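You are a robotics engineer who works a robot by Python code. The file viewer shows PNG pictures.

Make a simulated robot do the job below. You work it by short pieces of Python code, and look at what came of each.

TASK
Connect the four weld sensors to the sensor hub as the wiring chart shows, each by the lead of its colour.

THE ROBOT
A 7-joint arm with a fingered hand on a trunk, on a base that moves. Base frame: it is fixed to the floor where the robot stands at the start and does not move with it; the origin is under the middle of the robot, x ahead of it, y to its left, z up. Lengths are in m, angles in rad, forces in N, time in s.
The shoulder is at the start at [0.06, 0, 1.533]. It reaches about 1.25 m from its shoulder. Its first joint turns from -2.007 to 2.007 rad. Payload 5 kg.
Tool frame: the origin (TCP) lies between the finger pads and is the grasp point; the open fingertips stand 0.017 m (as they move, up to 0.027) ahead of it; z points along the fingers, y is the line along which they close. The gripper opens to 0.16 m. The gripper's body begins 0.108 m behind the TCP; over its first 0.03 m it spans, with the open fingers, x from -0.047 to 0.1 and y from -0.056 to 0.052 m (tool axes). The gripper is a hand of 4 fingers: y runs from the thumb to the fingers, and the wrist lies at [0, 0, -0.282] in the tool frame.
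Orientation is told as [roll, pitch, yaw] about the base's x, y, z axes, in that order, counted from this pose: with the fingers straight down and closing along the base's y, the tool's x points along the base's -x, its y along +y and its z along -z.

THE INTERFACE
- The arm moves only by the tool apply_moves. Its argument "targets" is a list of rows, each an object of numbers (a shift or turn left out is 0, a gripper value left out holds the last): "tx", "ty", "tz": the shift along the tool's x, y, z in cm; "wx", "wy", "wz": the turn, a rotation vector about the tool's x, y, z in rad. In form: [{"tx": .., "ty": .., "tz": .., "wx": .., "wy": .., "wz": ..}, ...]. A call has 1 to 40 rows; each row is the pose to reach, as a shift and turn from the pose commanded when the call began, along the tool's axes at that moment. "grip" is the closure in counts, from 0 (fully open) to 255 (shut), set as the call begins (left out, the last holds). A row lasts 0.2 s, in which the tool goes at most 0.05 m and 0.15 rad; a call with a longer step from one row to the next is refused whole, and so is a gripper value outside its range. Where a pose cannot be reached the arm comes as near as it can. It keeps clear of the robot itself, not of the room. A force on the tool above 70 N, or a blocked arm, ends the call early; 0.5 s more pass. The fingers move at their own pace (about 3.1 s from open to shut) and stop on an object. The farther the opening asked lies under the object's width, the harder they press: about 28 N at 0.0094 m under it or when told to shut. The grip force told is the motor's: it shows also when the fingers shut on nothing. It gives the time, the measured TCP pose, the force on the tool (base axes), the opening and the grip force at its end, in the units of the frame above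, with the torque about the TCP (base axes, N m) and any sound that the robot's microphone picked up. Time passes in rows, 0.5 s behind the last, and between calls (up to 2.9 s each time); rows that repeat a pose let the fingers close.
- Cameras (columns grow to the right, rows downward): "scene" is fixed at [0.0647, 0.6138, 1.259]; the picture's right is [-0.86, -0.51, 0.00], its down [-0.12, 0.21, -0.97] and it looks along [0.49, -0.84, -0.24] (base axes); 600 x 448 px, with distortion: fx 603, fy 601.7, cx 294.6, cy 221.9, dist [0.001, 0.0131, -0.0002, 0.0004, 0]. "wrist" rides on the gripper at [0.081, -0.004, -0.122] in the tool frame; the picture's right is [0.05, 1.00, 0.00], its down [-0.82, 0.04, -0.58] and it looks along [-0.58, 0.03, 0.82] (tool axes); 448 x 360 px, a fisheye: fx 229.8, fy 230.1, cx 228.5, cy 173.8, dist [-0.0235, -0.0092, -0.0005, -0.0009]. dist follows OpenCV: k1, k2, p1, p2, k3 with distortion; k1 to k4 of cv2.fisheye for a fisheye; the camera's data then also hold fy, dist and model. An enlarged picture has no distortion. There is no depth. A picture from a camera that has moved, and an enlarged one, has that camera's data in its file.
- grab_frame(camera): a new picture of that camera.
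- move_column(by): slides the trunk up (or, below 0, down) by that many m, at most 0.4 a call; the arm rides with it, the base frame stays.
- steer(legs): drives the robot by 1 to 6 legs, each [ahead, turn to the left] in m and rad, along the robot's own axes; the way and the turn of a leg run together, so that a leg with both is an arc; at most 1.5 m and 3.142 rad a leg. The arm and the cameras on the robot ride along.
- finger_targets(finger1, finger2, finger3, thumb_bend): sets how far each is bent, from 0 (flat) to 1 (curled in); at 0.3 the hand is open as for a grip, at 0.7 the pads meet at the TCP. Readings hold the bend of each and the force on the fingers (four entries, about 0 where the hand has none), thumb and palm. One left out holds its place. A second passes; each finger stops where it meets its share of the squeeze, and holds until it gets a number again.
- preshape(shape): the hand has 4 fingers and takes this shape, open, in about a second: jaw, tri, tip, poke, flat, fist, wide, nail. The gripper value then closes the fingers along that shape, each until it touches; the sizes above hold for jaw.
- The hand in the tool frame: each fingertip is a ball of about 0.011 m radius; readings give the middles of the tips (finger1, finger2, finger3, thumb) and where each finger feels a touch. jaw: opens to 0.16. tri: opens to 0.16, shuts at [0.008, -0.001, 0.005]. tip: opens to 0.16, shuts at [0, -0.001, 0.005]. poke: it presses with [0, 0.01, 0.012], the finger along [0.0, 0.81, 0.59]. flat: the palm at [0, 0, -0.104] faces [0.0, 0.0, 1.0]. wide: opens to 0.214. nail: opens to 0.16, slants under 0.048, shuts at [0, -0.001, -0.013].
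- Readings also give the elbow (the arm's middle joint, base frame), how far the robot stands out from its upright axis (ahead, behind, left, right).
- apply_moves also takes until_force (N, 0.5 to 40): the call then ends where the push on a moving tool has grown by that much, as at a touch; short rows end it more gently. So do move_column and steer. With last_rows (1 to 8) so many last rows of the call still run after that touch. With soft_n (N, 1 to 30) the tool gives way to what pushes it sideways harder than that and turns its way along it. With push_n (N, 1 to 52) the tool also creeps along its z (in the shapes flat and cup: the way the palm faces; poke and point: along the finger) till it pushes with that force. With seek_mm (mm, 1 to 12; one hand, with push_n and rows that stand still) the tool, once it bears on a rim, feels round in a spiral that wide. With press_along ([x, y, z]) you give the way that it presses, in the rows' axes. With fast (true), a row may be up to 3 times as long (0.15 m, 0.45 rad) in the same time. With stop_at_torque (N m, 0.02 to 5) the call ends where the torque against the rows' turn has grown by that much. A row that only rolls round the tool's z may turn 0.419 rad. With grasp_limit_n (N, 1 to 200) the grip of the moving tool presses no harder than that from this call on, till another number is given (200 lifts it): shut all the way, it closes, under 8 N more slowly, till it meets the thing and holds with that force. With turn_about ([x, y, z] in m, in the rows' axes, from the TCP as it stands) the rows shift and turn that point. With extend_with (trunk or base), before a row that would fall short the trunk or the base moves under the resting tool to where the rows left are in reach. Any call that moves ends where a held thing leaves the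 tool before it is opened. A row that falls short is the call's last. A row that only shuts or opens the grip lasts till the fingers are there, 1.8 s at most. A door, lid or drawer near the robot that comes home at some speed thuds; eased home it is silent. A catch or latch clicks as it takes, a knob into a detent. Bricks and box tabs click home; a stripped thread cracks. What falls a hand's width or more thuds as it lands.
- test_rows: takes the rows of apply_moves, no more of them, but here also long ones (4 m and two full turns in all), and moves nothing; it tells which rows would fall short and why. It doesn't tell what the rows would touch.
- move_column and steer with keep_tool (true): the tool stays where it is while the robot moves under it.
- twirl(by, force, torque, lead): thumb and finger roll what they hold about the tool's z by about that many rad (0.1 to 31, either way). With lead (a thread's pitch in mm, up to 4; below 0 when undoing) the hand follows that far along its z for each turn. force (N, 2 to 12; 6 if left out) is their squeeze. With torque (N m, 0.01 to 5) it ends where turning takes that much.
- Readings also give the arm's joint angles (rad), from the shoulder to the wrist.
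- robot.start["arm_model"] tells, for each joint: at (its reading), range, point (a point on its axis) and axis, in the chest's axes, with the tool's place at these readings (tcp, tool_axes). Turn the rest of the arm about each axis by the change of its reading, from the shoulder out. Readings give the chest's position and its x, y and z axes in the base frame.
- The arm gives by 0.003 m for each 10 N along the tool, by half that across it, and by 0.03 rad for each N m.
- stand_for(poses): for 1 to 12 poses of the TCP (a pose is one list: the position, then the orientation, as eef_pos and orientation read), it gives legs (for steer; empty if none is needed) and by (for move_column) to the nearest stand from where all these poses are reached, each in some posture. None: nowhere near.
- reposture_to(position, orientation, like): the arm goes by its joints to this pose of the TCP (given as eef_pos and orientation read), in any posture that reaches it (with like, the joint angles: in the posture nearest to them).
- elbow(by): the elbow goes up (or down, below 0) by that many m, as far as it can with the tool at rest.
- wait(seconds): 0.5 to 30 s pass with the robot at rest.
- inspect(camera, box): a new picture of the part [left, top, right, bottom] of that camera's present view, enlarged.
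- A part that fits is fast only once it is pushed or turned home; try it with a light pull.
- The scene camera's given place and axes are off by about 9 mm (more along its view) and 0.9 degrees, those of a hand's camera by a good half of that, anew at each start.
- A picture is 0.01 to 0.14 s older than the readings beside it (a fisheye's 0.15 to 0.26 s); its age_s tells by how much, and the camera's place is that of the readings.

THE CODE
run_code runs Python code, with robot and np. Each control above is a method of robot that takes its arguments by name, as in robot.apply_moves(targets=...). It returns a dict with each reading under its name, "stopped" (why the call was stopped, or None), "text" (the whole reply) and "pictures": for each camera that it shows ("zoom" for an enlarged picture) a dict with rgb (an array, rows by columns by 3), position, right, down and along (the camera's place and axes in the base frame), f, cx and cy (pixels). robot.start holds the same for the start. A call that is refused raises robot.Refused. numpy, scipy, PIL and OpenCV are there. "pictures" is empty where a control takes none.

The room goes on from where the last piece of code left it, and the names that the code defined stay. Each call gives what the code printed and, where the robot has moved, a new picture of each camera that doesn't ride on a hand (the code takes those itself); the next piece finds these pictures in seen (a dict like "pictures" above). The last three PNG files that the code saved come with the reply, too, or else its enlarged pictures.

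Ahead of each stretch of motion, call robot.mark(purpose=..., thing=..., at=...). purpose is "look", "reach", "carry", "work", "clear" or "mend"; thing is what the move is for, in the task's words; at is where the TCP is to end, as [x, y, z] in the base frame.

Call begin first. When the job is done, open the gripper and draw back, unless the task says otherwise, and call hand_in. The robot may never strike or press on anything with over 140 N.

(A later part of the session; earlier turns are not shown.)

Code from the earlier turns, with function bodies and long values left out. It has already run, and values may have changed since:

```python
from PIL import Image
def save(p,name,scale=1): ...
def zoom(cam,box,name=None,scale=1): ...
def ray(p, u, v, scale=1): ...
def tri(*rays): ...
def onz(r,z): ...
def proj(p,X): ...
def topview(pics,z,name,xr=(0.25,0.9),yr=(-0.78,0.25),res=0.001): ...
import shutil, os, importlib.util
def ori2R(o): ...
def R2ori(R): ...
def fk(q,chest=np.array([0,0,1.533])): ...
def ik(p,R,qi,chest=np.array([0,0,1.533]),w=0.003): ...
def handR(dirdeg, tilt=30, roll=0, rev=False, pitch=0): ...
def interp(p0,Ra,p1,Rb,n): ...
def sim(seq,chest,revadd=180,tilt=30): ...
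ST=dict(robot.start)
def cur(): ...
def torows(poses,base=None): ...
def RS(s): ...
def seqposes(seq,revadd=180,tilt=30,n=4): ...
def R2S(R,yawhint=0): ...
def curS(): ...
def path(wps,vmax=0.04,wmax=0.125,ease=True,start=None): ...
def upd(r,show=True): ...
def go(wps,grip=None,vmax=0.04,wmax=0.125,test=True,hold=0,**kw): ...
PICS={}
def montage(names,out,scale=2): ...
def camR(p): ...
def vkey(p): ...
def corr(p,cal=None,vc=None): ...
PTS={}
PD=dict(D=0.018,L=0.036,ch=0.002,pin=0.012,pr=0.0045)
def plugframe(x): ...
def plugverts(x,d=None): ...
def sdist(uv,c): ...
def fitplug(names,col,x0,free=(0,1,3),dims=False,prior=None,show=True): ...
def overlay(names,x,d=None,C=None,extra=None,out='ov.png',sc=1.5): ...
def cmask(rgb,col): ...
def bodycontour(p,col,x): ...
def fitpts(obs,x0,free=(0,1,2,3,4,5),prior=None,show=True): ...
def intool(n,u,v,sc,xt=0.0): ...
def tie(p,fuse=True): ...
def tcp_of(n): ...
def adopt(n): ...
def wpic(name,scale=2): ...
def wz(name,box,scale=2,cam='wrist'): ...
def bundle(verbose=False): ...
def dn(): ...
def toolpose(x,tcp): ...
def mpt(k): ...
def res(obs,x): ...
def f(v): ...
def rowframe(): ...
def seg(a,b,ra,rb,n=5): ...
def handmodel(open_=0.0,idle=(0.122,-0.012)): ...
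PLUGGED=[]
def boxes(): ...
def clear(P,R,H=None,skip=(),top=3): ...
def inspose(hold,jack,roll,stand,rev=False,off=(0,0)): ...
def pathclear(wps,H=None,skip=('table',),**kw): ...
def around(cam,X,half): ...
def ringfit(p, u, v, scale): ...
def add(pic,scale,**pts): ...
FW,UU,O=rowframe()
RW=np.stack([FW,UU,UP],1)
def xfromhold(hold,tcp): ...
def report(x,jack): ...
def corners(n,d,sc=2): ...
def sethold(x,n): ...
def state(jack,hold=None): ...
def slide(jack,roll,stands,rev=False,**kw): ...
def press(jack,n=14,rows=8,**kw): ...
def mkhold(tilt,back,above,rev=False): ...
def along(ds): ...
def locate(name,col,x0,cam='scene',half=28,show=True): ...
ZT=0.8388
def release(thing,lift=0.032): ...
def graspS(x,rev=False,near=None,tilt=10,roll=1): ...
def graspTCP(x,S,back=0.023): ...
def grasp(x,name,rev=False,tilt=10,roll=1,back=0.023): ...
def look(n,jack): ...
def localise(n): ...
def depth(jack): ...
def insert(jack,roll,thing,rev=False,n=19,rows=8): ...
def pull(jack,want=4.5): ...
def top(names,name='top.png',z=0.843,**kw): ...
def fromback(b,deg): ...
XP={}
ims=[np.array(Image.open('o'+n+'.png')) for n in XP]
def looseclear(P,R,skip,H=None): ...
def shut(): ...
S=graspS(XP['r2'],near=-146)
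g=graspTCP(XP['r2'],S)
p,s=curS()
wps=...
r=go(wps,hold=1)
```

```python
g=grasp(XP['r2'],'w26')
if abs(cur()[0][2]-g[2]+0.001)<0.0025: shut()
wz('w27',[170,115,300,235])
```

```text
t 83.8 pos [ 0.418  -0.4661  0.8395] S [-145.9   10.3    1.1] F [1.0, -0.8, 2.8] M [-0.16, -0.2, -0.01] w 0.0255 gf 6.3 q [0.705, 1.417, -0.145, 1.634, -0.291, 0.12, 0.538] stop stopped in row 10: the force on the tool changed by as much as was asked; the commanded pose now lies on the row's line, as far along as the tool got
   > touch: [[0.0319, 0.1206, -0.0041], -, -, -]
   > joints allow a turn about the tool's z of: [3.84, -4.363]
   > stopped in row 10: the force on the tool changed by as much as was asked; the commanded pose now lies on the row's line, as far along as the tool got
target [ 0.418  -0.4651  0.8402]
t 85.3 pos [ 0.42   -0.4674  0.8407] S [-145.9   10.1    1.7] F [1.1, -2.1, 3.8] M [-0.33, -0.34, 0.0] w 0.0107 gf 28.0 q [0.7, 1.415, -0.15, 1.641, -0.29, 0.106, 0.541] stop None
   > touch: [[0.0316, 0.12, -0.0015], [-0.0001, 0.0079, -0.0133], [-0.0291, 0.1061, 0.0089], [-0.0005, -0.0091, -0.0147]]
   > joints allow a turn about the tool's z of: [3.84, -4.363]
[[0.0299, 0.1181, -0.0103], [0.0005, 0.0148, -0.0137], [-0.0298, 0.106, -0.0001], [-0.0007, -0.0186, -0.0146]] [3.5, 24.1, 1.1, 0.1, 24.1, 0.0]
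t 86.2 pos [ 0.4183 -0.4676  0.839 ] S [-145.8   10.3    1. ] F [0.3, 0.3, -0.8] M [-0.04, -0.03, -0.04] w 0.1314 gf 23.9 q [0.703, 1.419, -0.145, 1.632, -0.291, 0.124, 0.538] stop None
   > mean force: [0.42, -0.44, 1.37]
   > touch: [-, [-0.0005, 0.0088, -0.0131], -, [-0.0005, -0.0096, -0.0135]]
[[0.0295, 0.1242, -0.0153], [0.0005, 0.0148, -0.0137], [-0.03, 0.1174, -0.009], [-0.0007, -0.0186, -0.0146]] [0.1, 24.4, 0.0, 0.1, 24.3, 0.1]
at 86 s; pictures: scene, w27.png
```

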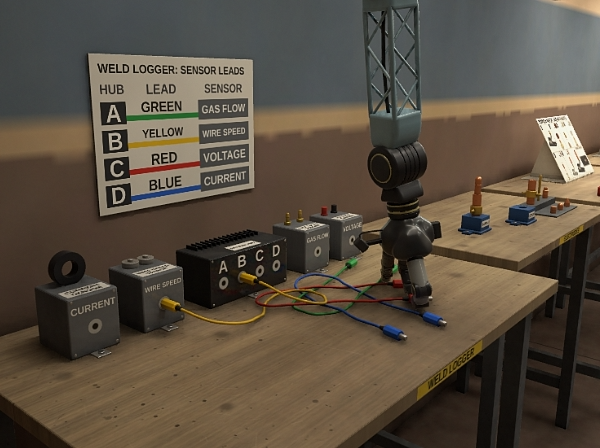

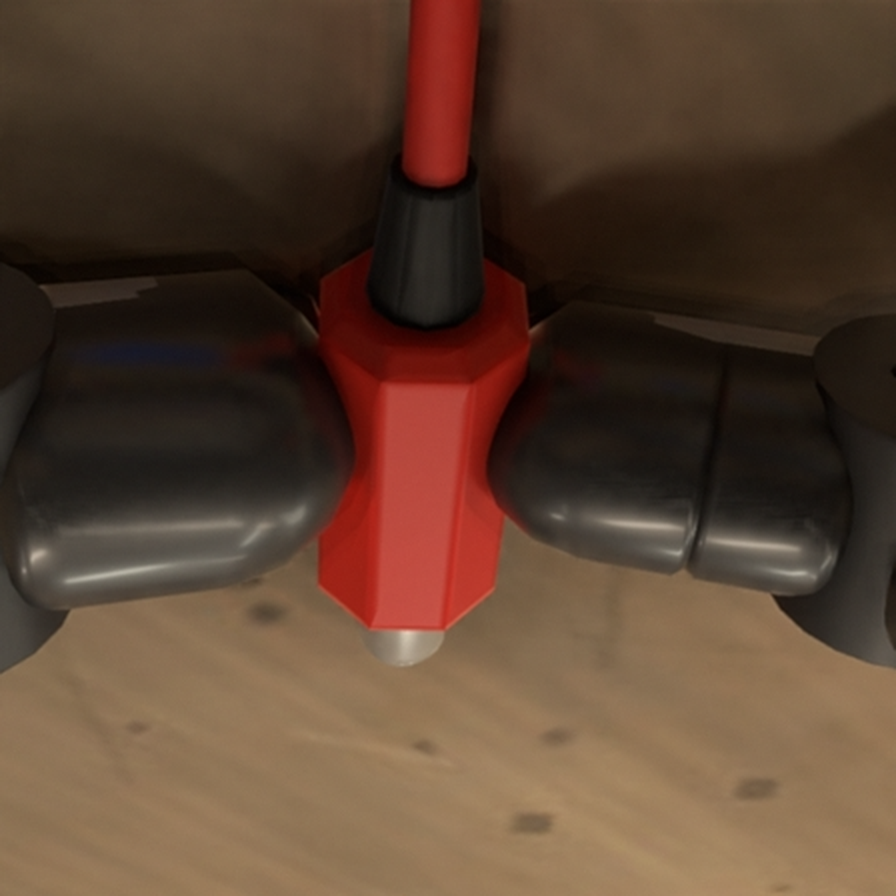

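```python
wo=corners('w27',dict(r1=(471,383),r2=(383,380),r0=(529,343),r3=(320,337),r7=(525,287),r4=(321,280),f1=(444,629),f2=(370,628),f0=(495,589),f3=(318,584),back=(436,172)))
xb=fitpts(wo,XP['r2'],show=False); HOLD=sethold(xb,'w27'); print(HOLD); del XP['r2']
P,R=inspose(HOLD,'C',32,0.026); S=R2S(R,0); print(clear(*inspose(HOLD,'C',32,0),top=6))
p,s=curS()
wps=[(p+[0.0,0.0,0.016],s),(p+[0.025,0.005,0.06],(s[0]+25,10,6)),((0.555,-0.415,0.925),(-60,10,20)),(P-0.03*FW+[0,-0.008,0.018],S+[-8,0,-1]),(P,S)]
pathclear(wps)
robot.mark(purpose='carry',thing='plug of the red lead to hub jack C',at=P.tolist())
r=go(wps,hold=1); print(ST['finger forces'])
look('28','C')
```

```text
plug [ 0.4003 -0.4783  0.8472] [-145.3   -0.2    0.3] res mm [ 0.   0.1 -0.1  0.1  0.1 -0.   0.  -0.  -0.1 -0.   0.2  0.1  0.   0.  -0.  -0.1 -0.1 -0.   0.   0.1 -0.1 -0.2]
(array([-0.0219, -0.0004, -0.0033]), array([-0.9832,  0.0088,  0.1822]))
[(6.6, 'f3', 'hub'), (8.6, 'thumb', 'hub'), (9.8, 'f2', 'hub'), (10.9, 'f2', 'plugB'), (14.9, 'thumb', 'table'), (16.3, 'f3', 'hubtop')]
rows 21 least clearance (14.2, 'f3', 'hub') row 20 table mm [18 42 51 56 60 64 67 69 71 72 73 73 72 71 67 61 54 46 37 24 15]
t 91.0 pos [ 0.6719 -0.3475  0.8778] S [-11.1  10.1  32.3] F [-0.2, -0.3, 0.2] M [-0.03, 0.01, 0.05] w 0.1302 gf 24.0 q [0.567, 1.532, -0.264, 1.229, -1.923, -0.929, 0.19] stop None
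   > touch: [-, [0.0003, 0.0077, -0.0129], -, [0.0004, -0.009, -0.0144]]
   > joints allow a turn about the tool's z of: [2.793, -3.665]
[0.0, 23.6, 0.1, 0.1, 23.8, 0.1]
at 91 s; pictures: scene, w28.png, s28.png
```

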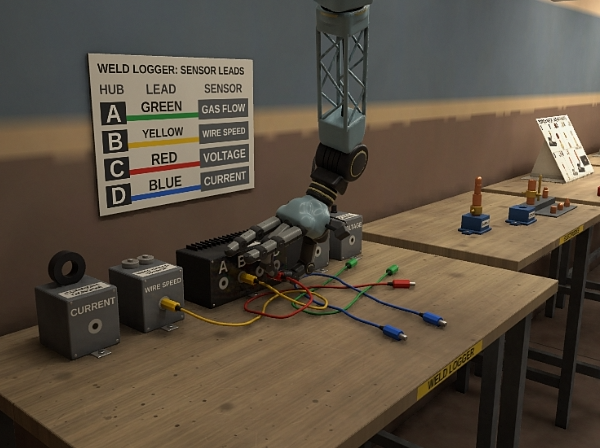

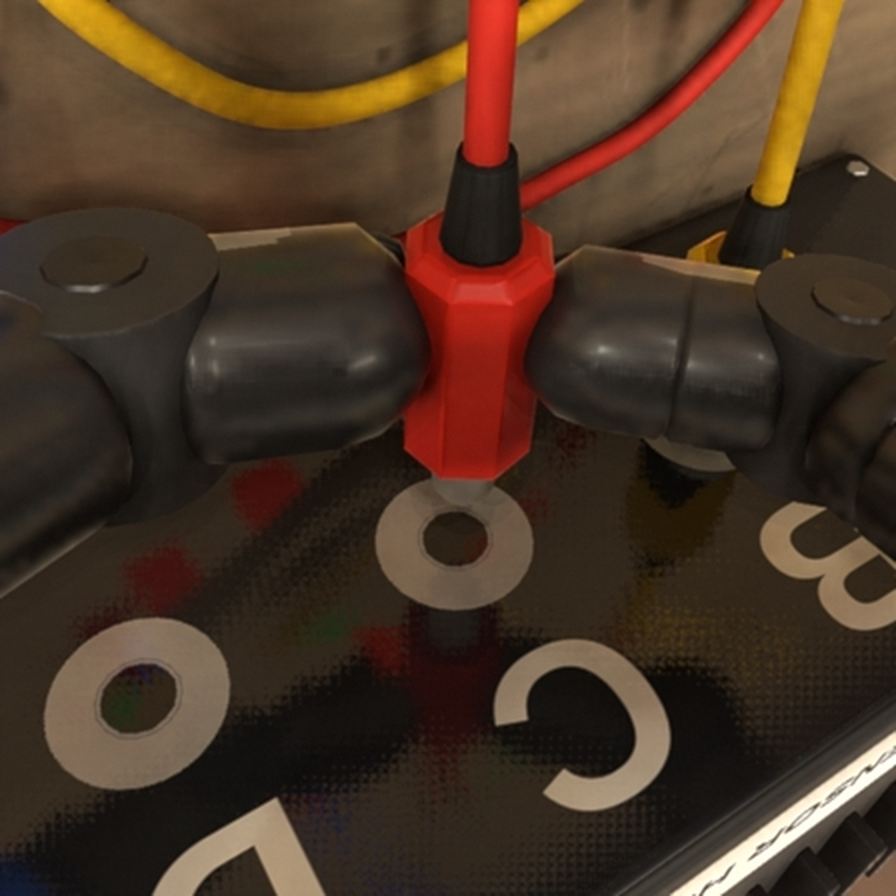

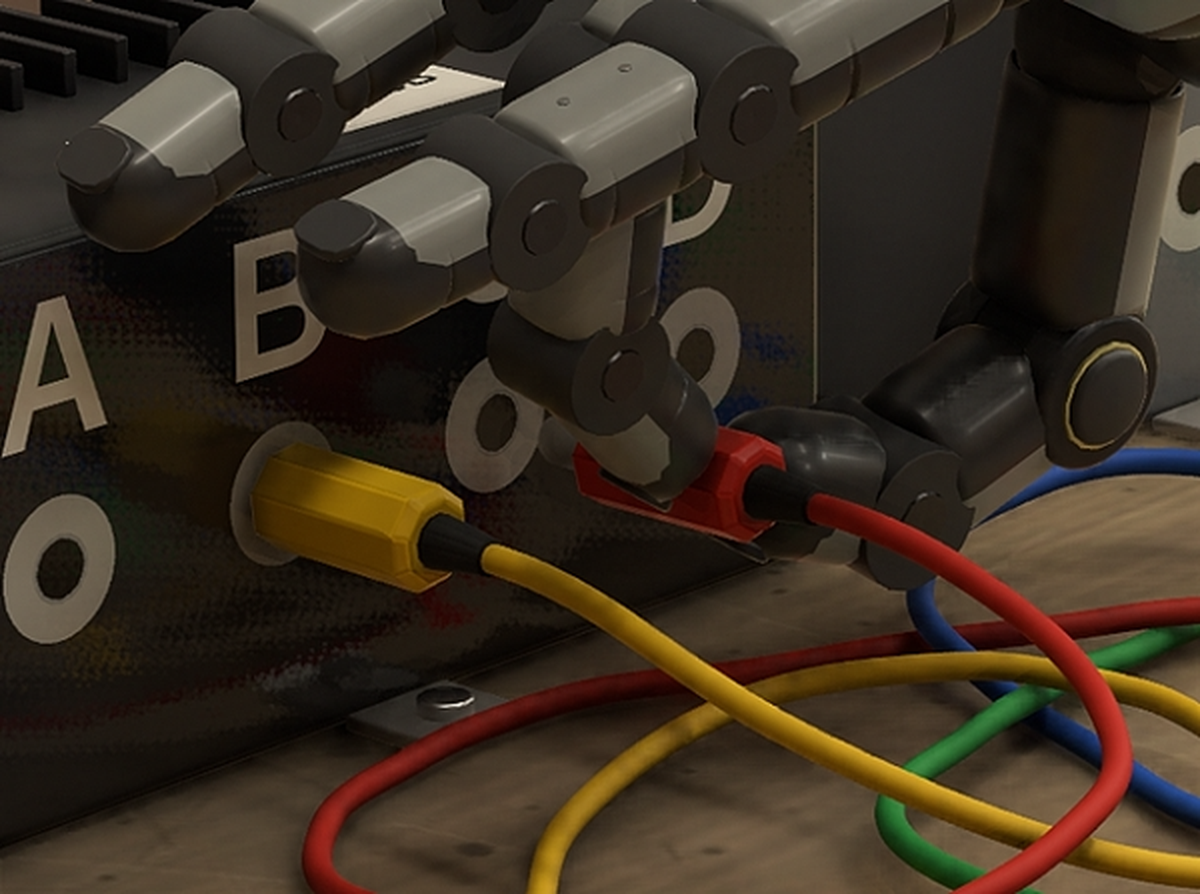

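```python
add('w28',2,C=(455,539),D=(138,699),hubBL=(858,167)); localise('w28')
wo=corners('w28',dict(r1=(514,305),r2=(448,303),r0=(554,270),r3=(404,264),r7=(552,235),r4=(407,229),f1=(495,479),f2=(440,477),f0=(531,448),f3=(404,444),back=(488,150)))
x0=xfromhold(HOLD,tcp_of('w28')); report(x0,'C')
xb=fitpts(wo+corners('s28',dict(back=(815,509))),x0,show=False); report(xb,'C'); HOLD=sethold(xb,'w28'); print(HOLD,ST['fingertips'])
def okalign(x,jack):
    c,Rp=plugframe(x); e=(c+PD['pin']*Rp[:,0]-PTS[jack])@RW; return np.abs(e[1:]).max()<0.004 and np.abs((Rp[:,0]@RW)[1:]).max()<0.08
if okalign(xb,'C'):
    ok=insert('C',34,'plug of the red lead into hub jack C'); print(ok)
    if ok: pull('C'); PLUGGED.append('C')
look('29','C')
```

```text
w28 C [-0.9  0.1] r 0.0122 inl 0.87
w28 D [-0.  -0.8] r 0.0122 inl 1.00
view [-0.0002  0.0005  0.0003 -0.0012 -0.0011 -0.0002] res [-0.5  0.1  0.4  0.  -0.3  0.2]
tip-jack (fw,left,up) mm [-12.2   1.4  -0.6] axis off deg [-0.1 -0. ]
plug [ 0.6903 -0.3572  0.8844] [-10.   -0.4  32.4] res mm [-0.2 -0.2  0.  -0.2  0.2  0.4  0.   0.5  0.  -0.2  0.  -0.2 -0.1 -0.2  0.1 -0.1 -0.   0.1  0.   0.1 -0.1 -0.1 -0.  -0. ]
tip-jack (fw,left,up) mm [-14.    0.8   0.4] axis off deg [ 0.4 -0.4]
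(array([-0.0203, -0.0004, -0.0049]), array([-0.9811,  0.0123,  0.1932])) [[0.03, 0.1236, -0.0133], [0.0005, 0.0148, -0.0137], [-0.0302, 0.1161, -0.0067], [-0.0007, -0.0186, -0.0146]]
t 93.5 pos [ 0.692  -0.353   0.8779] S [-10.8  10.9  34. ] F [1.6, -0.4, -0.1] M [-0.02, 0.0, 0.04] w 0.1302 gf 24.0 q [0.571, 1.566, -0.269, 1.143, -1.932, -0.977, 0.239] stop stopped in row 10: the force on the tool changed by as much as was asked; the commanded pose now lies on the row's line, as far along as the tool got
   > touch: [-, [0.0005, 0.0079, -0.0134], -, [-0.0006, -0.0091, -0.0139]]
   > joints allow a turn about the tool's z of: [2.793, -3.665]
   > stopped in row 10: the force on the tool changed by as much as was asked; the commanded pose now lies on the row's line, as far along as the tool got
front-jack mm [-7.3 -0.2  0.9] F(fw,l,up) [ 1.6 -0.1 -0.1] fingers [0.0, 24.7, 0.0, 0.0, 23.5, 0.0]
t 95.3 pos [ 0.6981 -0.3529  0.8769] S [-10.8  10.8  34.1] F [-18.6, 5.6, 1.1] M [-0.08, -0.17, -0.12] w 0.1301 gf 25.7 q [0.565, 1.576, -0.274, 1.117, -1.934, -0.984, 0.262] stop None
   > mean force: [-12.32, 4.41, 1.69]
   > touch: [-, [0.0, 0.0079, -0.013], -, [0.0005, -0.0088, -0.0141]]
   > joints allow a turn about the tool's z of: [2.618, -3.665]
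   > heard: snap
front-jack mm [-1.4  1.  -0.1] F(fw,l,up) [-19.3   2.2   1.1] fingers [0.0, 27.6, 0.1, 0.1, 23.9, 0.0]
True
t 96.6 pos [ 0.6991 -0.3531  0.8777] S [-10.9  10.8  33.9] F [5.3, 1.0, -2.2] M [-0.01, 0.1, 0.04] w 0.1303 gf 24.6 q [0.565, 1.569, -0.276, 1.129, -1.932, -0.984, 0.251] stop None
   > mean force: [4.85, 0.35, -1.95]
   > touch: [-, [0.0001, 0.0076, -0.013], -, [0.0, -0.009, -0.0128]]
   > joints allow a turn about the tool's z of: [2.793, -3.665]
front-jack mm [-0.3  1.   0.7] F(fw,l,up) [ 5.   1.9 -2.2] fingers [0.1, 24.7, 0.1, 0.0, 24.7, 0.0]
at 97 s; pictures: scene, w29.png, s29.png
```

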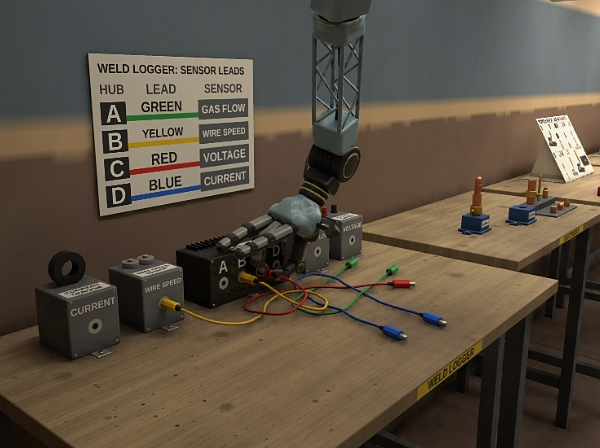

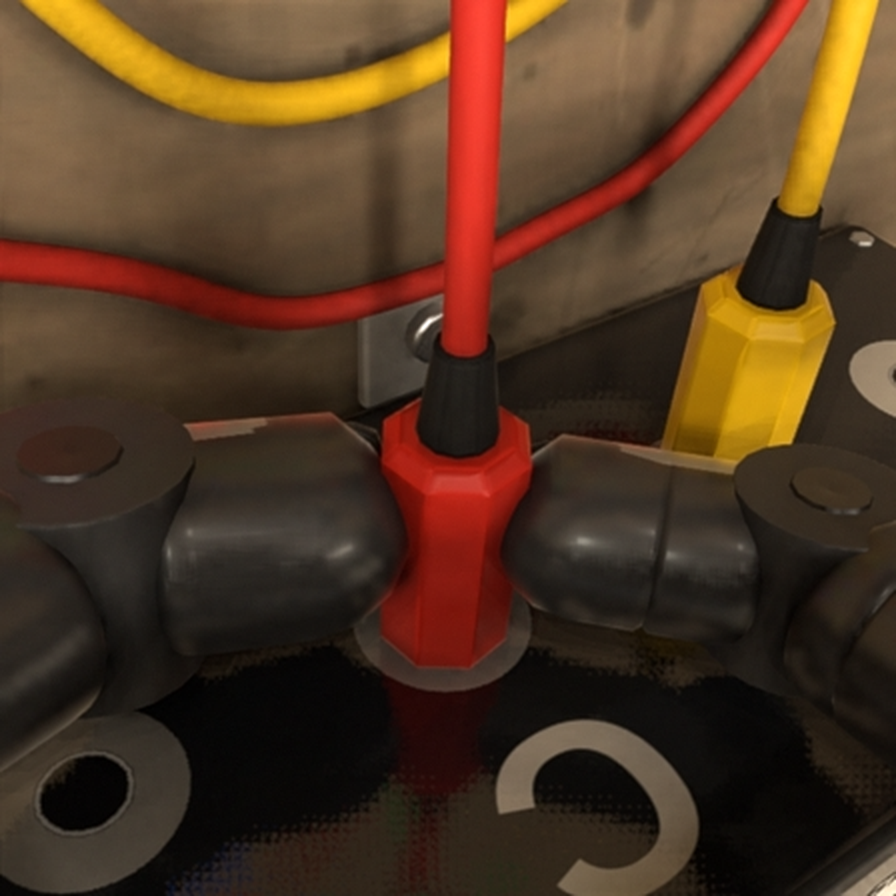

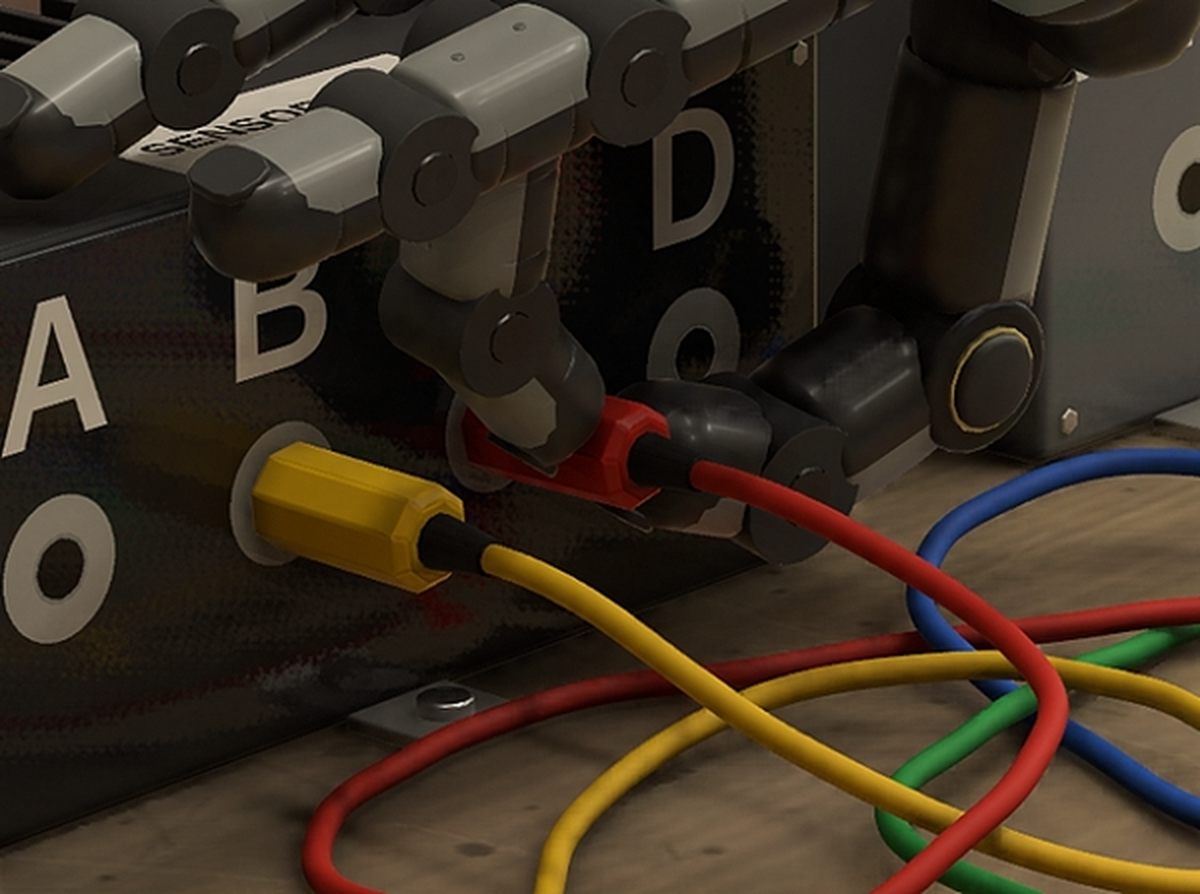

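```python
def onface(n,u,v,sc):
    o,d=ray(corr(PICS[n]),u,v,sc); X=o+d*((O-o)@FW)/(d@FW); return X
print('gas right edge',(onface('Zi',517,400,1.6)-PTS['GAS'])@RW,'gas left',(onface('Zi',308,450,1.6)-PTS['GAS'])@RW,'volt left',(onface('Zi',630,350,1.6)-PTS['GAS'])@RW,'top',(onface('Zi',400,255,1.6)-PTS['GAS'])@RW)
XP['g1']=fitplug(['w2c','s25g1'],'g',XP['g1'],free=(0,1,3),show=False)
x=XP['g1']; Hh=handmodel(0.007)
for tilt in(4,7,10):
  for dy in(-10,-14,-18,-22):
    for back in(0.019,0.022):
        S=graspS(x,True,near=90,tilt=tilt,roll=1)+[dy,0,0]; g=graspTCP(x,S,back)
        print(tilt,dy,back,clear(g,RS(S),Hh,skip=('table',),top=3))
```

```text
gas right edge [ 0.0001 -0.0431  0.0071] gas left [0.0001 0.0427 0.0121] volt left [ 0.0001 -0.0929  0.0107] top [0.0001 0.0068 0.0555]
plug [ 0.627  -0.6296  0.8472] [-87.6   0.    0. ] inl 0.78 
4 -10 0.019 [(-0.4, 'thumb', 'gas'), (5.0, 'palm', 'gas'), (7.5, 'thumb', 'volt')]
4 -10 0.022 [(-3.3, 'thumb', 'gas'), (5.0, 'palm', 'gas'), (7.9, 'thumb', 'gastop')]
4 -14 0.019 [(3.1, 'thumb', 'volt'), (4.2, 'thumb', 'gas'), (5.0, 'palm', 'gas')]
4 -14 0.022 [(1.3, 'thumb', 'gas'), (5.0, 'palm', 'gas'), (6.1, 'thumb', 'volt')]
4 -18 0.019 [(-1.7, 'thumb', 'volt'), (5.0, 'palm', 'gas'), (7.4, 'thumb', 'gas')]
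4 -18 0.022 [(1.2, 'thumb', 'volt'), (4.5, 'thumb', 'gas'), (5.0, 'palm', 'gas')]
4 -22 0.019 [(-6.6, 'thumb', 'volt'), (4.8, 'thumb', 'volttop'), (5.0, 'palm', 'gas')]
4 -22 0.022 [(-3.6, 'thumb', 'volt'), (5.0, 'palm', 'gas'), (7.7, 'thumb', 'volttop')]
7 -10 0.019 [(-3.3, 'thumb', 'gas'), (2.0, 'palm', 'gas'), (7.8, 'thumb', 'volt')]
7 -10 0.022 [(-6.2, 'thumb', 'gas'), (2.0, 'palm', 'gas'), (5.9, 'thumb', 'gastop')]
7 -14 0.019 [(-0.1, 'thumb', 'gas'), (2.0, 'palm', 'gas'), (4.3, 'thumb', 'volt')]
7 -14 0.022 [(-3.0, 'thumb', 'gas'), (2.0, 'palm', 'gas'), (7.2, 'thumb', 'volt')]
7 -18 0.019 [(0.5, 'thumb', 'volt'), (2.0, 'palm', 'gas'), (3.2, 'thumb', 'gas')]
7 -18 0.022 [(0.3, 'thumb', 'gas'), (2.0, 'palm', 'gas'), (3.4, 'thumb', 'volt')]
7 -22 0.019 [(-4.4, 'thumb', 'volt'), (2.0, 'palm', 'gas'), (6.5, 'thumb', 'gas')]
7 -22 0.022 [(-1.5, 'thumb', 'volt'), (2.0, 'palm', 'gas'), (3.6, 'thumb', 'gas')]
10 -10 0.019 [(-7.6, 'thumb', 'gas'), (-1.1, 'palm', 'gas'), (6.4, 'thumb', 'gastop')]
10 -10 0.022 [(-10.5, 'thumb', 'gas'), (-1.1, 'palm', 'gas'), (4.0, 'thumb', 'gastop')]
10 -14 0.019 [(-4.3, 'thumb', 'gas'), (-1.1, 'palm', 'gas'), (4.6, 'thumb', 'volt')]
10 -14 0.022 [(-7.3, 'thumb', 'gas'), (-1.1, 'palm', 'gas'), (7.5, 'thumb', 'volt')]
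10 -18 0.019 [(-1.1, 'palm', 'gas'), (-1.0, 'thumb', 'gas'), (1.1, 'thumb', 'volt')]
10 -18 0.022 [(-4.0, 'thumb', 'gas'), (-1.1, 'palm', 'gas'), (4.0, 'thumb', 'volt')]
10 -22 0.019 [(-2.4, 'thumb', 'volt'), (-1.1, 'palm', 'gas'), (2.3, 'thumb', 'gas')]
10 -22 0.022 [(-1.1, 'palm', 'gas'), (-0.6, 'thumb', 'gas'), (0.5, 'thumb', 'volt')]
at 97 s; pictures: none, as the robot has not moved
```

```python
def boxes():
    B={}
    for nm,c,hw,acc in(('hub',(PTS['B']+PTS['C'])/2,0.109,0.012),('cur',PTS['CUR'],.0432,.06),('wire',PTS['WIRE'],.0432,.02),('gas',PTS['GAS'],.0432,.035),('volt',PTS['VOLT'],.0432,.03)):
        c=(c-O)@RW
        B[nm]=(np.array([c[0],c[1]-hw,-0.05]),np.array([c[0]+.1,c[1]+hw,0.0555]))
        k=.9 if nm=='hub' else .7
        B[nm+'top']=(np.array([c[0]+.04,c[1]-hw*k,0]),np.array([c[0]+.085,c[1]+hw*k,0.055+acc]))
    for j in PLUGGED:
        c=(PTS[j]-O)@RW; B['plug'+j]=(c+[-.036,-.0088,-.0088],c+[0,.0088,.0088]); B['tail'+j]=(c+[-.07,-.005,-.012],c+[-.036,.005,.005])
    B['table']=(np.array([-.6,-1,-1]),np.array([.3,1,ZT-O[2]]))
    return B
S=graspS(x,True,near=90,tilt=5,roll=1)+[-15,0,0]; g=graspTCP(x,S,0.021); Sg=S.copy()
print(g,S,clear(g,RS(S),Hh,skip=('table',),top=4),looseclear(g,RS(S),'g1'),looseclear(g,RS(S),'g1',handmodel(0,(0.108,-0.002))))
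Hr=mkhold(5,0.021,0.005,True)
for roll in(29,32,35): print(roll,clear(*inspose(Hr,'GAS',roll,0,True),top=4))
P,R=inspose(Hr,'GAS',32,0.0,True); Si=R2S(R,170); print(P,Si)
p,s=curS()
seqw=[(p+[-0.02,-0.02,0.03],s),((0.60,-0.48,0.93),(35,3,15)),(g-0.06*FW+[0,0,0.045],Sg),(g+[0,0,0.03],Sg),(g,Sg),(g-0.05*FW+[0,0,0.03],Sg),(P-0.065*FW+[0,-0.01,0.015],Si-[45,0,15]),(P-0.03*FW,Si),(P,Si)]
ps=path(seqw,vmax=0.06,wmax=0.2); print(len(ps)); print(robot.test_rows(targets=torows(ps))['text'])
```

```text
[ 0.6236 -0.6095  0.8401] [77.4295 -5.      1.    ] [(3.4, 'thumb', 'gas'), (3.5, 'palm', 'gas'), (6.4, 'thumb', 'volt'), (11.7, 'palm', 'volt')] [(6.5, 'f1', 'g2'), (12.1, 'f3', 'r1'), (20.0, 'f3', 'g2')] [(-8.6, 'f1', 'g2'), (14.0, 'f3', 'g2'), (23.2, 'f3', 'r1')]
29 [(-1.3, 'f1', 'volt'), (5.5, 'thumb', 'gas'), (7.4, 'f2', 'gas'), (13.1, 'palm', 'hub')]
32 [(4.2, 'f1', 'volt'), (5.5, 'thumb', 'gas'), (7.2, 'palm', 'hub'), (7.4, 'f2', 'gas')]
35 [(2.9, 'palm', 'hub'), (5.5, 'thumb', 'gas'), (7.4, 'f2', 'gas'), (9.4, 'f1', 'volt')]
[ 0.6618 -0.5523  0.8783] [169.6162  -5.      32.    ]
23
would fall short: row 22 (row 22: the arm would meet the robot's body; short by 0.016 m and 4.8 rad; another posture of the arm reaches the last pose; with extend_with the robot looks for a place from which the rows are in reach)
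fingertips at the last pose, as now bent (base frame): [[0.669, -0.653, 0.958], [0.656, -0.558, 0.897], [0.611, -0.642, 0.944], [0.661, -0.53, 0.881]]
at 97 s; pictures: scene
```

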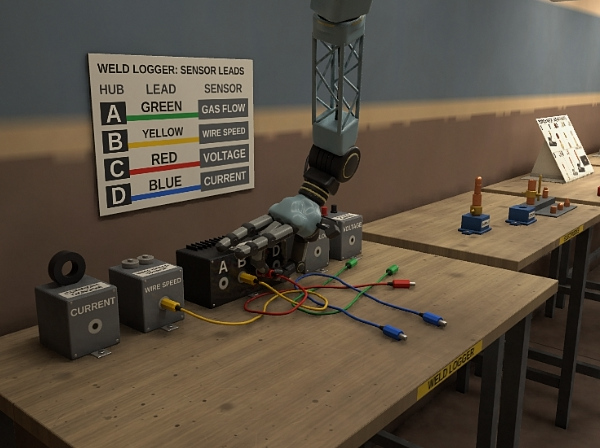

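```python
Sg2=Sg-[360,0,0]; Si2=Si-[360,0,0]
def trial(mid,verbose=True):
    seqw=[(p+[-0.02,-0.02,0.03],s)]+mid+[(g-0.06*FW+[0,0,0.05],Sg2),(g+[0,0,0.03],Sg2),(g,Sg2),(g-0.05*FW+[0,0,0.03],Sg2),(P-0.065*FW+[0,-0.01,0.015],Si2-[45,0,15]),(P-0.03*FW,Si2),(P,Si2)]
    ps=path(seqw,vmax=0.06,wmax=0.21); t=robot.test_rows(targets=torows(ps))['text'].split('\n')[0]; print(len(ps),t); return ps
ps=trial([((0.60,-0.42,0.95),(-70,5,10)),((0.55,-0.52,0.95),(-190,-2,2))])
q=np.array(ST['joint angles']); ch=np.array(ST['chest position']); print(ch)
for P_,R_ in ps:
    q,e=ik(P_,R_,q,ch); print(np.round(q,2),round(e,3))
```

```text
36 would fall short: row 26, 35 (row 26: the arm would meet the robot's body; short by 0.013 m and 0.0 rad; another posture of the arm reaches the last pose; with extend_with the robot looks for a place from which the rows are in reach)
[ 0.0003 -0.0001  1.5324]
[ 0.58  1.53 -0.29  1.18 -1.94 -1.    0.23] 0.0
[ 0.59  1.42 -0.3   1.36 -1.87 -0.9   0.19] 0.0
[ 0.56  1.35 -0.3   1.51 -1.74 -0.74  0.21] 0.0
[ 0.53  1.31 -0.31  1.6  -1.63 -0.61  0.29] 0.0
[ 0.48  1.28 -0.32  1.65 -1.57 -0.51  0.44] 0.0
[ 0.43  1.27 -0.36  1.67 -1.58 -0.45  0.68] 0.0
[ 0.39  1.28 -0.4   1.67 -1.62 -0.43  0.94] 0.0
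[ 0.36  1.3  -0.44  1.66 -1.66 -0.44  1.21] 0.0
[ 0.33  1.32 -0.5   1.65 -1.7  -0.47  1.49] 0.0
[ 0.31  1.34 -0.55  1.63 -1.74 -0.51  1.75] 0.0
[ 0.29  1.37 -0.6   1.61 -1.76 -0.56  2.  ] 0.0
[ 0.29  1.39 -0.63  1.59 -1.78 -0.6   2.24] 0.0
[ 0.29  1.41 -0.67  1.56 -1.78 -0.64  2.46] 0.0
[ 0.29  1.42 -0.69  1.55 -1.78 -0.67  2.67] 0.0
[ 0.3   1.44 -0.71  1.53 -1.77 -0.7   2.88] 0.0
[ 0.22  1.53 -0.87  1.53 -1.57 -0.84  3.  ] 0.009
[ 0.35  1.41 -0.67  1.6  -1.57 -0.63  3.  ] 0.036
[ 0.56  1.29 -0.36  1.64 -1.57 -0.33  3.  ] 0.054
[ 1.11  1.35  0.42  1.45 -0.97  0.51  2.14] 0.0
[ 1.09  1.35  0.38  1.42 -0.91  0.5   2.31] 0.0
[ 1.06  1.36  0.34  1.39 -0.85  0.49  2.47] 0.0
[ 1.03  1.37  0.3   1.35 -0.78  0.49  2.63] 0.0
[ 1.    1.39  0.27  1.3  -0.72  0.51  2.79] 0.0
[ 0.98  1.44  0.24  1.21 -0.64  0.54  2.93] 0.0
[ 0.95  1.55  0.28  0.98 -0.61  0.65  2.91] 0.0
[ 0.93  1.65  0.29  0.85 -0.6   0.69  2.88] 0.0
[ 0.96  1.51  0.25  1.1  -0.63  0.58  2.92] 0.0
[ 0.93  1.5   0.26  1.12 -0.69  0.63  2.8 ] 0.0
[ 0.9   1.49  0.25  1.13 -0.75  0.67  2.68] 0.0
[ 0.85  1.48  0.24  1.14 -0.82  0.68  2.58] 0.0
[ 0.81  1.48  0.21  1.17 -0.9   0.68  2.5 ] 0.0
[ 0.76  1.47  0.16  1.2  -0.99  0.64  2.44] 0.0
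[ 0.7   1.47  0.09  1.25 -1.11  0.57  2.43] 0.0
[ 0.62  1.46 -0.01  1.3  -1.26  0.47  2.48] 0.0
[ 0.53  1.48 -0.11  1.32 -1.44  0.38  2.58] 0.0
[ 0.56  1.51 -0.04  1.22 -1.36  0.45  2.44] 0.0
at 97 s; pictures: scene
```

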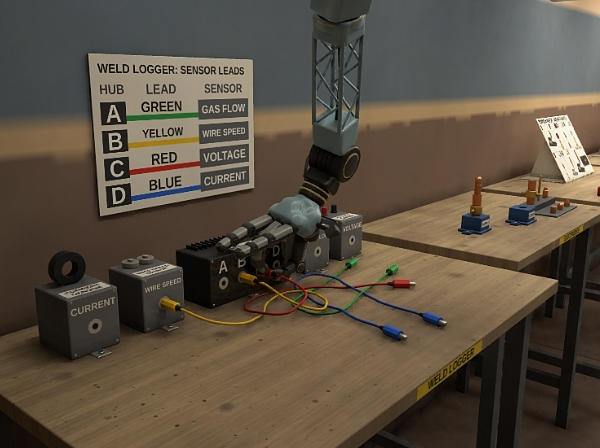

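```python
wz('s30',[270,262,350,322],2,cam='scene'); wz('s30b',[225,245,405,345],2,cam='scene'); wpic('w30')
```

```text
at 97 s; pictures: s30.png, s30b.png, w30.png
```

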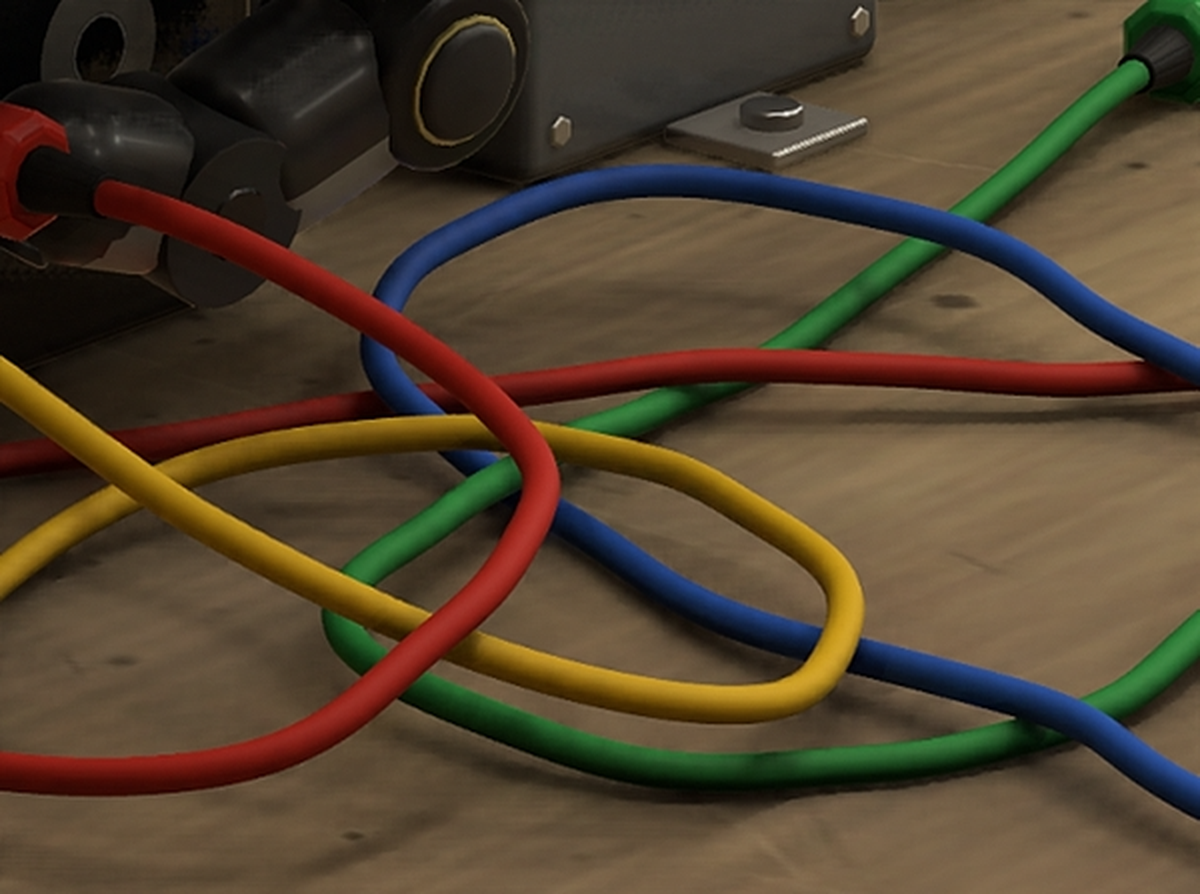

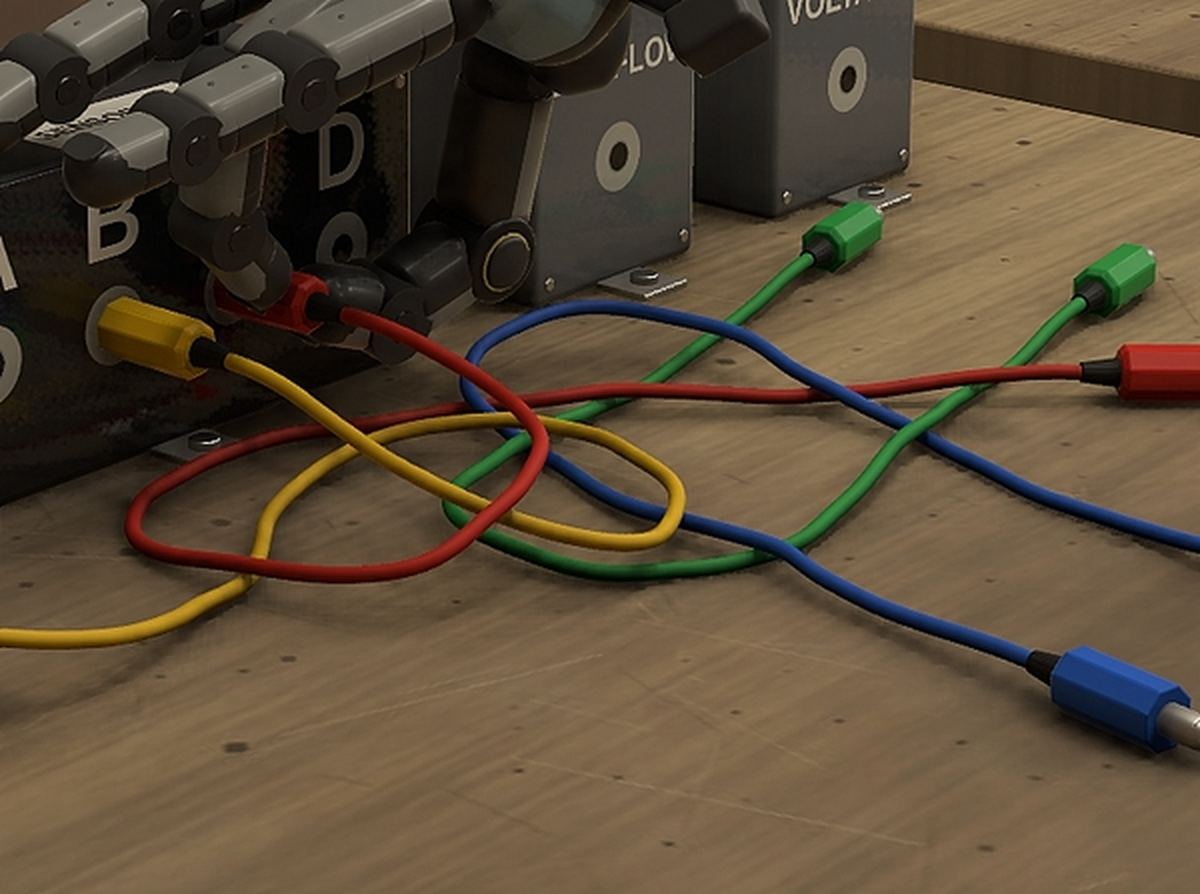

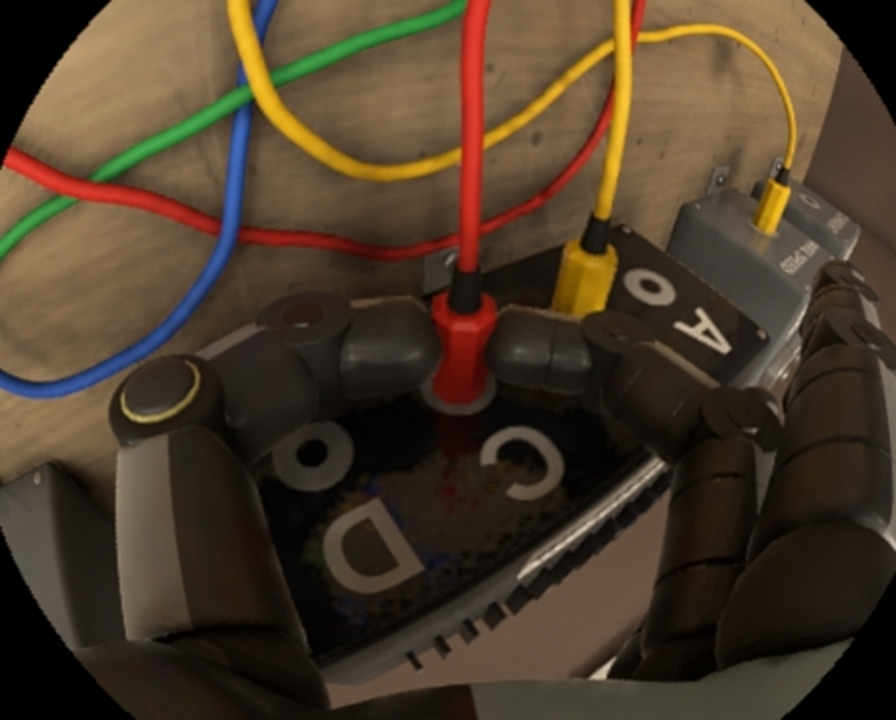

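```python
XP['b2']=locate('s31','b',XP['b2'],half=20,show=False)
S=graspS(XP['b2'],near=158,tilt=10,roll=1.6); g=graspTCP(XP['b2'],S); print(g,looseclear(g,RS(S),'b2'))
p,s=curS()
def toplug(p,s): return [(p+[-0.04,0.0,0.028],(5,10,25)),((0.54,-0.32,0.935),(80,10,10)),(g+[0.012,-0.003,0.052],S-[6,0,0]),(g+[0,0,0.027],S)]
P,R=inspose(HOLD,'D',33,0.0); Si=R2S(R,0)
ps=path([(p+[-0.01,-0.016,0.027],s)]+toplug(p+[-0.01,-0.016,0.027],s)+[(g,S),(g+[0.02,-0.01,0.05],S-[25,0,-5]),((0.55,-0.37,0.925),(60,10,20)),(P-0.05*FW,Si),(P,Si)],vmax=0.06,wmax=0.2)
t=robot.test_rows(targets=torows(ps))['text'].split('\n')[0]; print(len(ps),t)
if 'every row' in t:
    release('plug of the red lead in hub jack C')
    p,s=curS(); wps=toplug(p,s); pathclear(wps,handmodel(0.006))
    robot.mark(purpose='reach',thing='plug of the blue lead',at=g.tolist())
    r=go(wps,hold=1)
    if r: XP['b2']=locate('w32','b',XP['b2'],cam='wrist',half=55)
```

```text
plug [ 0.3825 -0.2834  0.8472] [158.2   0.    0. ] inl 0.66 
plug [ 0.3825 -0.2834  0.8472] [158.2   0.    0. ] inl 0.66 
[ 0.4012 -0.2933  0.8402] [(4.6, 'f1', 'b1'), (5.9, 'f3', 'b1'), (29.4, 'f2', 'b1')]
34 every row is in reach
t 98.5 pos [ 0.6858 -0.3703  0.9041] S [-10.9  10.7  34. ] F [-0.7, -0.7, -0.4] M [-0.01, -0.03, -0.01] w 0.0273 gf 0.1 q [0.579, 1.525, -0.293, 1.175, -1.937, -1.005, 0.234] stop None
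   > joints allow a turn about the tool's z of: [2.793, -3.665]
rows 26 least clearance (22.3, 'thumb', 'hub') row 0 table mm [44 61 72 74 77 79 81 82 84 85 86 87 88 89 90 90 89 88 86 83 78 73 66 57 44 26]
t 104.1 pos [ 0.4026 -0.2938  0.8674] S [158.2   9.9   1.7] F [-0.4, 0.2, 0.5] M [0.0, 0.01, 0.0] w 0.0273 gf 0.1 q [0.548, 1.335, -0.113, 1.908, -2.513, -0.082, -2.403] stop None
   > joints allow a turn about the tool's z of: [6.109, -0.873]
plug [ 0.3835 -0.2831  0.8472] [159.6   0.    0. ] inl 0.92 
plug [ 0.3835 -0.2831  0.8472] [159.6   0.    0. ] inl 0.92
at 104 s; pictures: scene, ov.png
```

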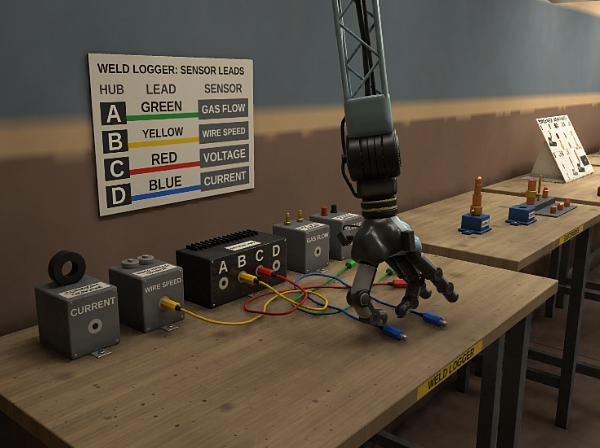

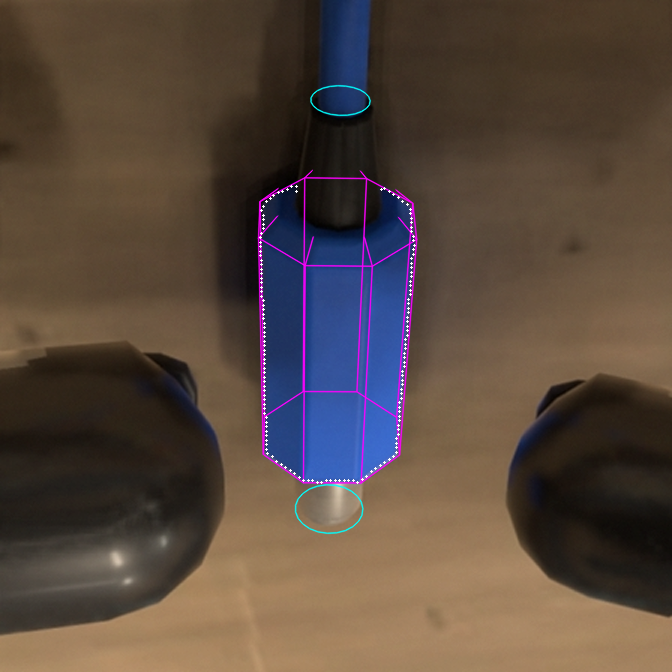

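```python
g=grasp(XP['b2'],'w32',roll=1.6)
if abs(cur()[0][2]-g[2]+0.001)<0.0025: shut()
wz('w33',[170,115,300,235])
```

```text
t 106.5 pos [ 0.4025 -0.292   0.8403] S [159.6  10.    1.6] F [0.4, -0.6, 1.8] M [0.03, -0.02, 0.02] w 0.0276 gf 0.1 q [0.55, 1.391, -0.106, 1.861, -2.52, -0.068, -2.414] stop stopped in row 10: the force on the tool changed by as much as was asked; the commanded pose now lies on the row's line, as far along as the tool got
   > touch: [-, -, -, [0.008, -0.0173, -0.002]]
   > joints allow a turn about the tool's z of: [6.109, -0.873]
   > stopped in row 10: the force on the tool changed by as much as was asked; the commanded pose now lies on the row's line, as far along as the tool got
target [ 0.4024 -0.2926  0.8402]
t 108.5 pos [ 0.4014 -0.2938  0.8394] S [159.5   9.8   2.4] F [-0.6, -1.5, 4.1] M [-0.53, 0.09, 0.0] w 0.0103 gf 28.0 q [0.541, 1.389, -0.112, 1.866, -2.515, -0.056, -2.409] stop None
   > touch: [[0.0316, 0.1175, -0.0001], [-0.0006, 0.007, -0.0129], [-0.0282, 0.1009, 0.0078], [-0.0006, -0.0095, -0.0139]]
   > joints allow a turn about the tool's z of: [6.109, -0.873]
[[0.0298, 0.1167, -0.0082], [0.0, 0.014, -0.0137], [-0.0301, 0.1032, 0.0011], [-0.0001, -0.0189, -0.0147]] [3.8, 23.3, 0.9, 0.0, 23.2, 0.1]
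t 109.4 pos [ 0.4013 -0.2925  0.8406] S [159.6  10.    1.7] F [-0.4, 0.7, -0.1] M [0.0, 0.02, 0.03] w 0.1308 gf 23.1 q [0.552, 1.391, -0.106, 1.861, -2.52, -0.068, -2.414] stop None
   > mean force: [-0.19, -0.36, 1.37]
   > touch: [-, [0.0002, 0.0057, -0.0135], -, [0.0001, -0.0092, -0.0129]]
[[0.0303, 0.1227, -0.014], [0.0, 0.014, -0.0137], [-0.0304, 0.1255, -0.0149], [-0.0001, -0.0189, -0.0147]] [0.1, 23.3, 0.0, 0.1, 23.3, 0.1]
at 109 s; pictures: scene, w33.png
```

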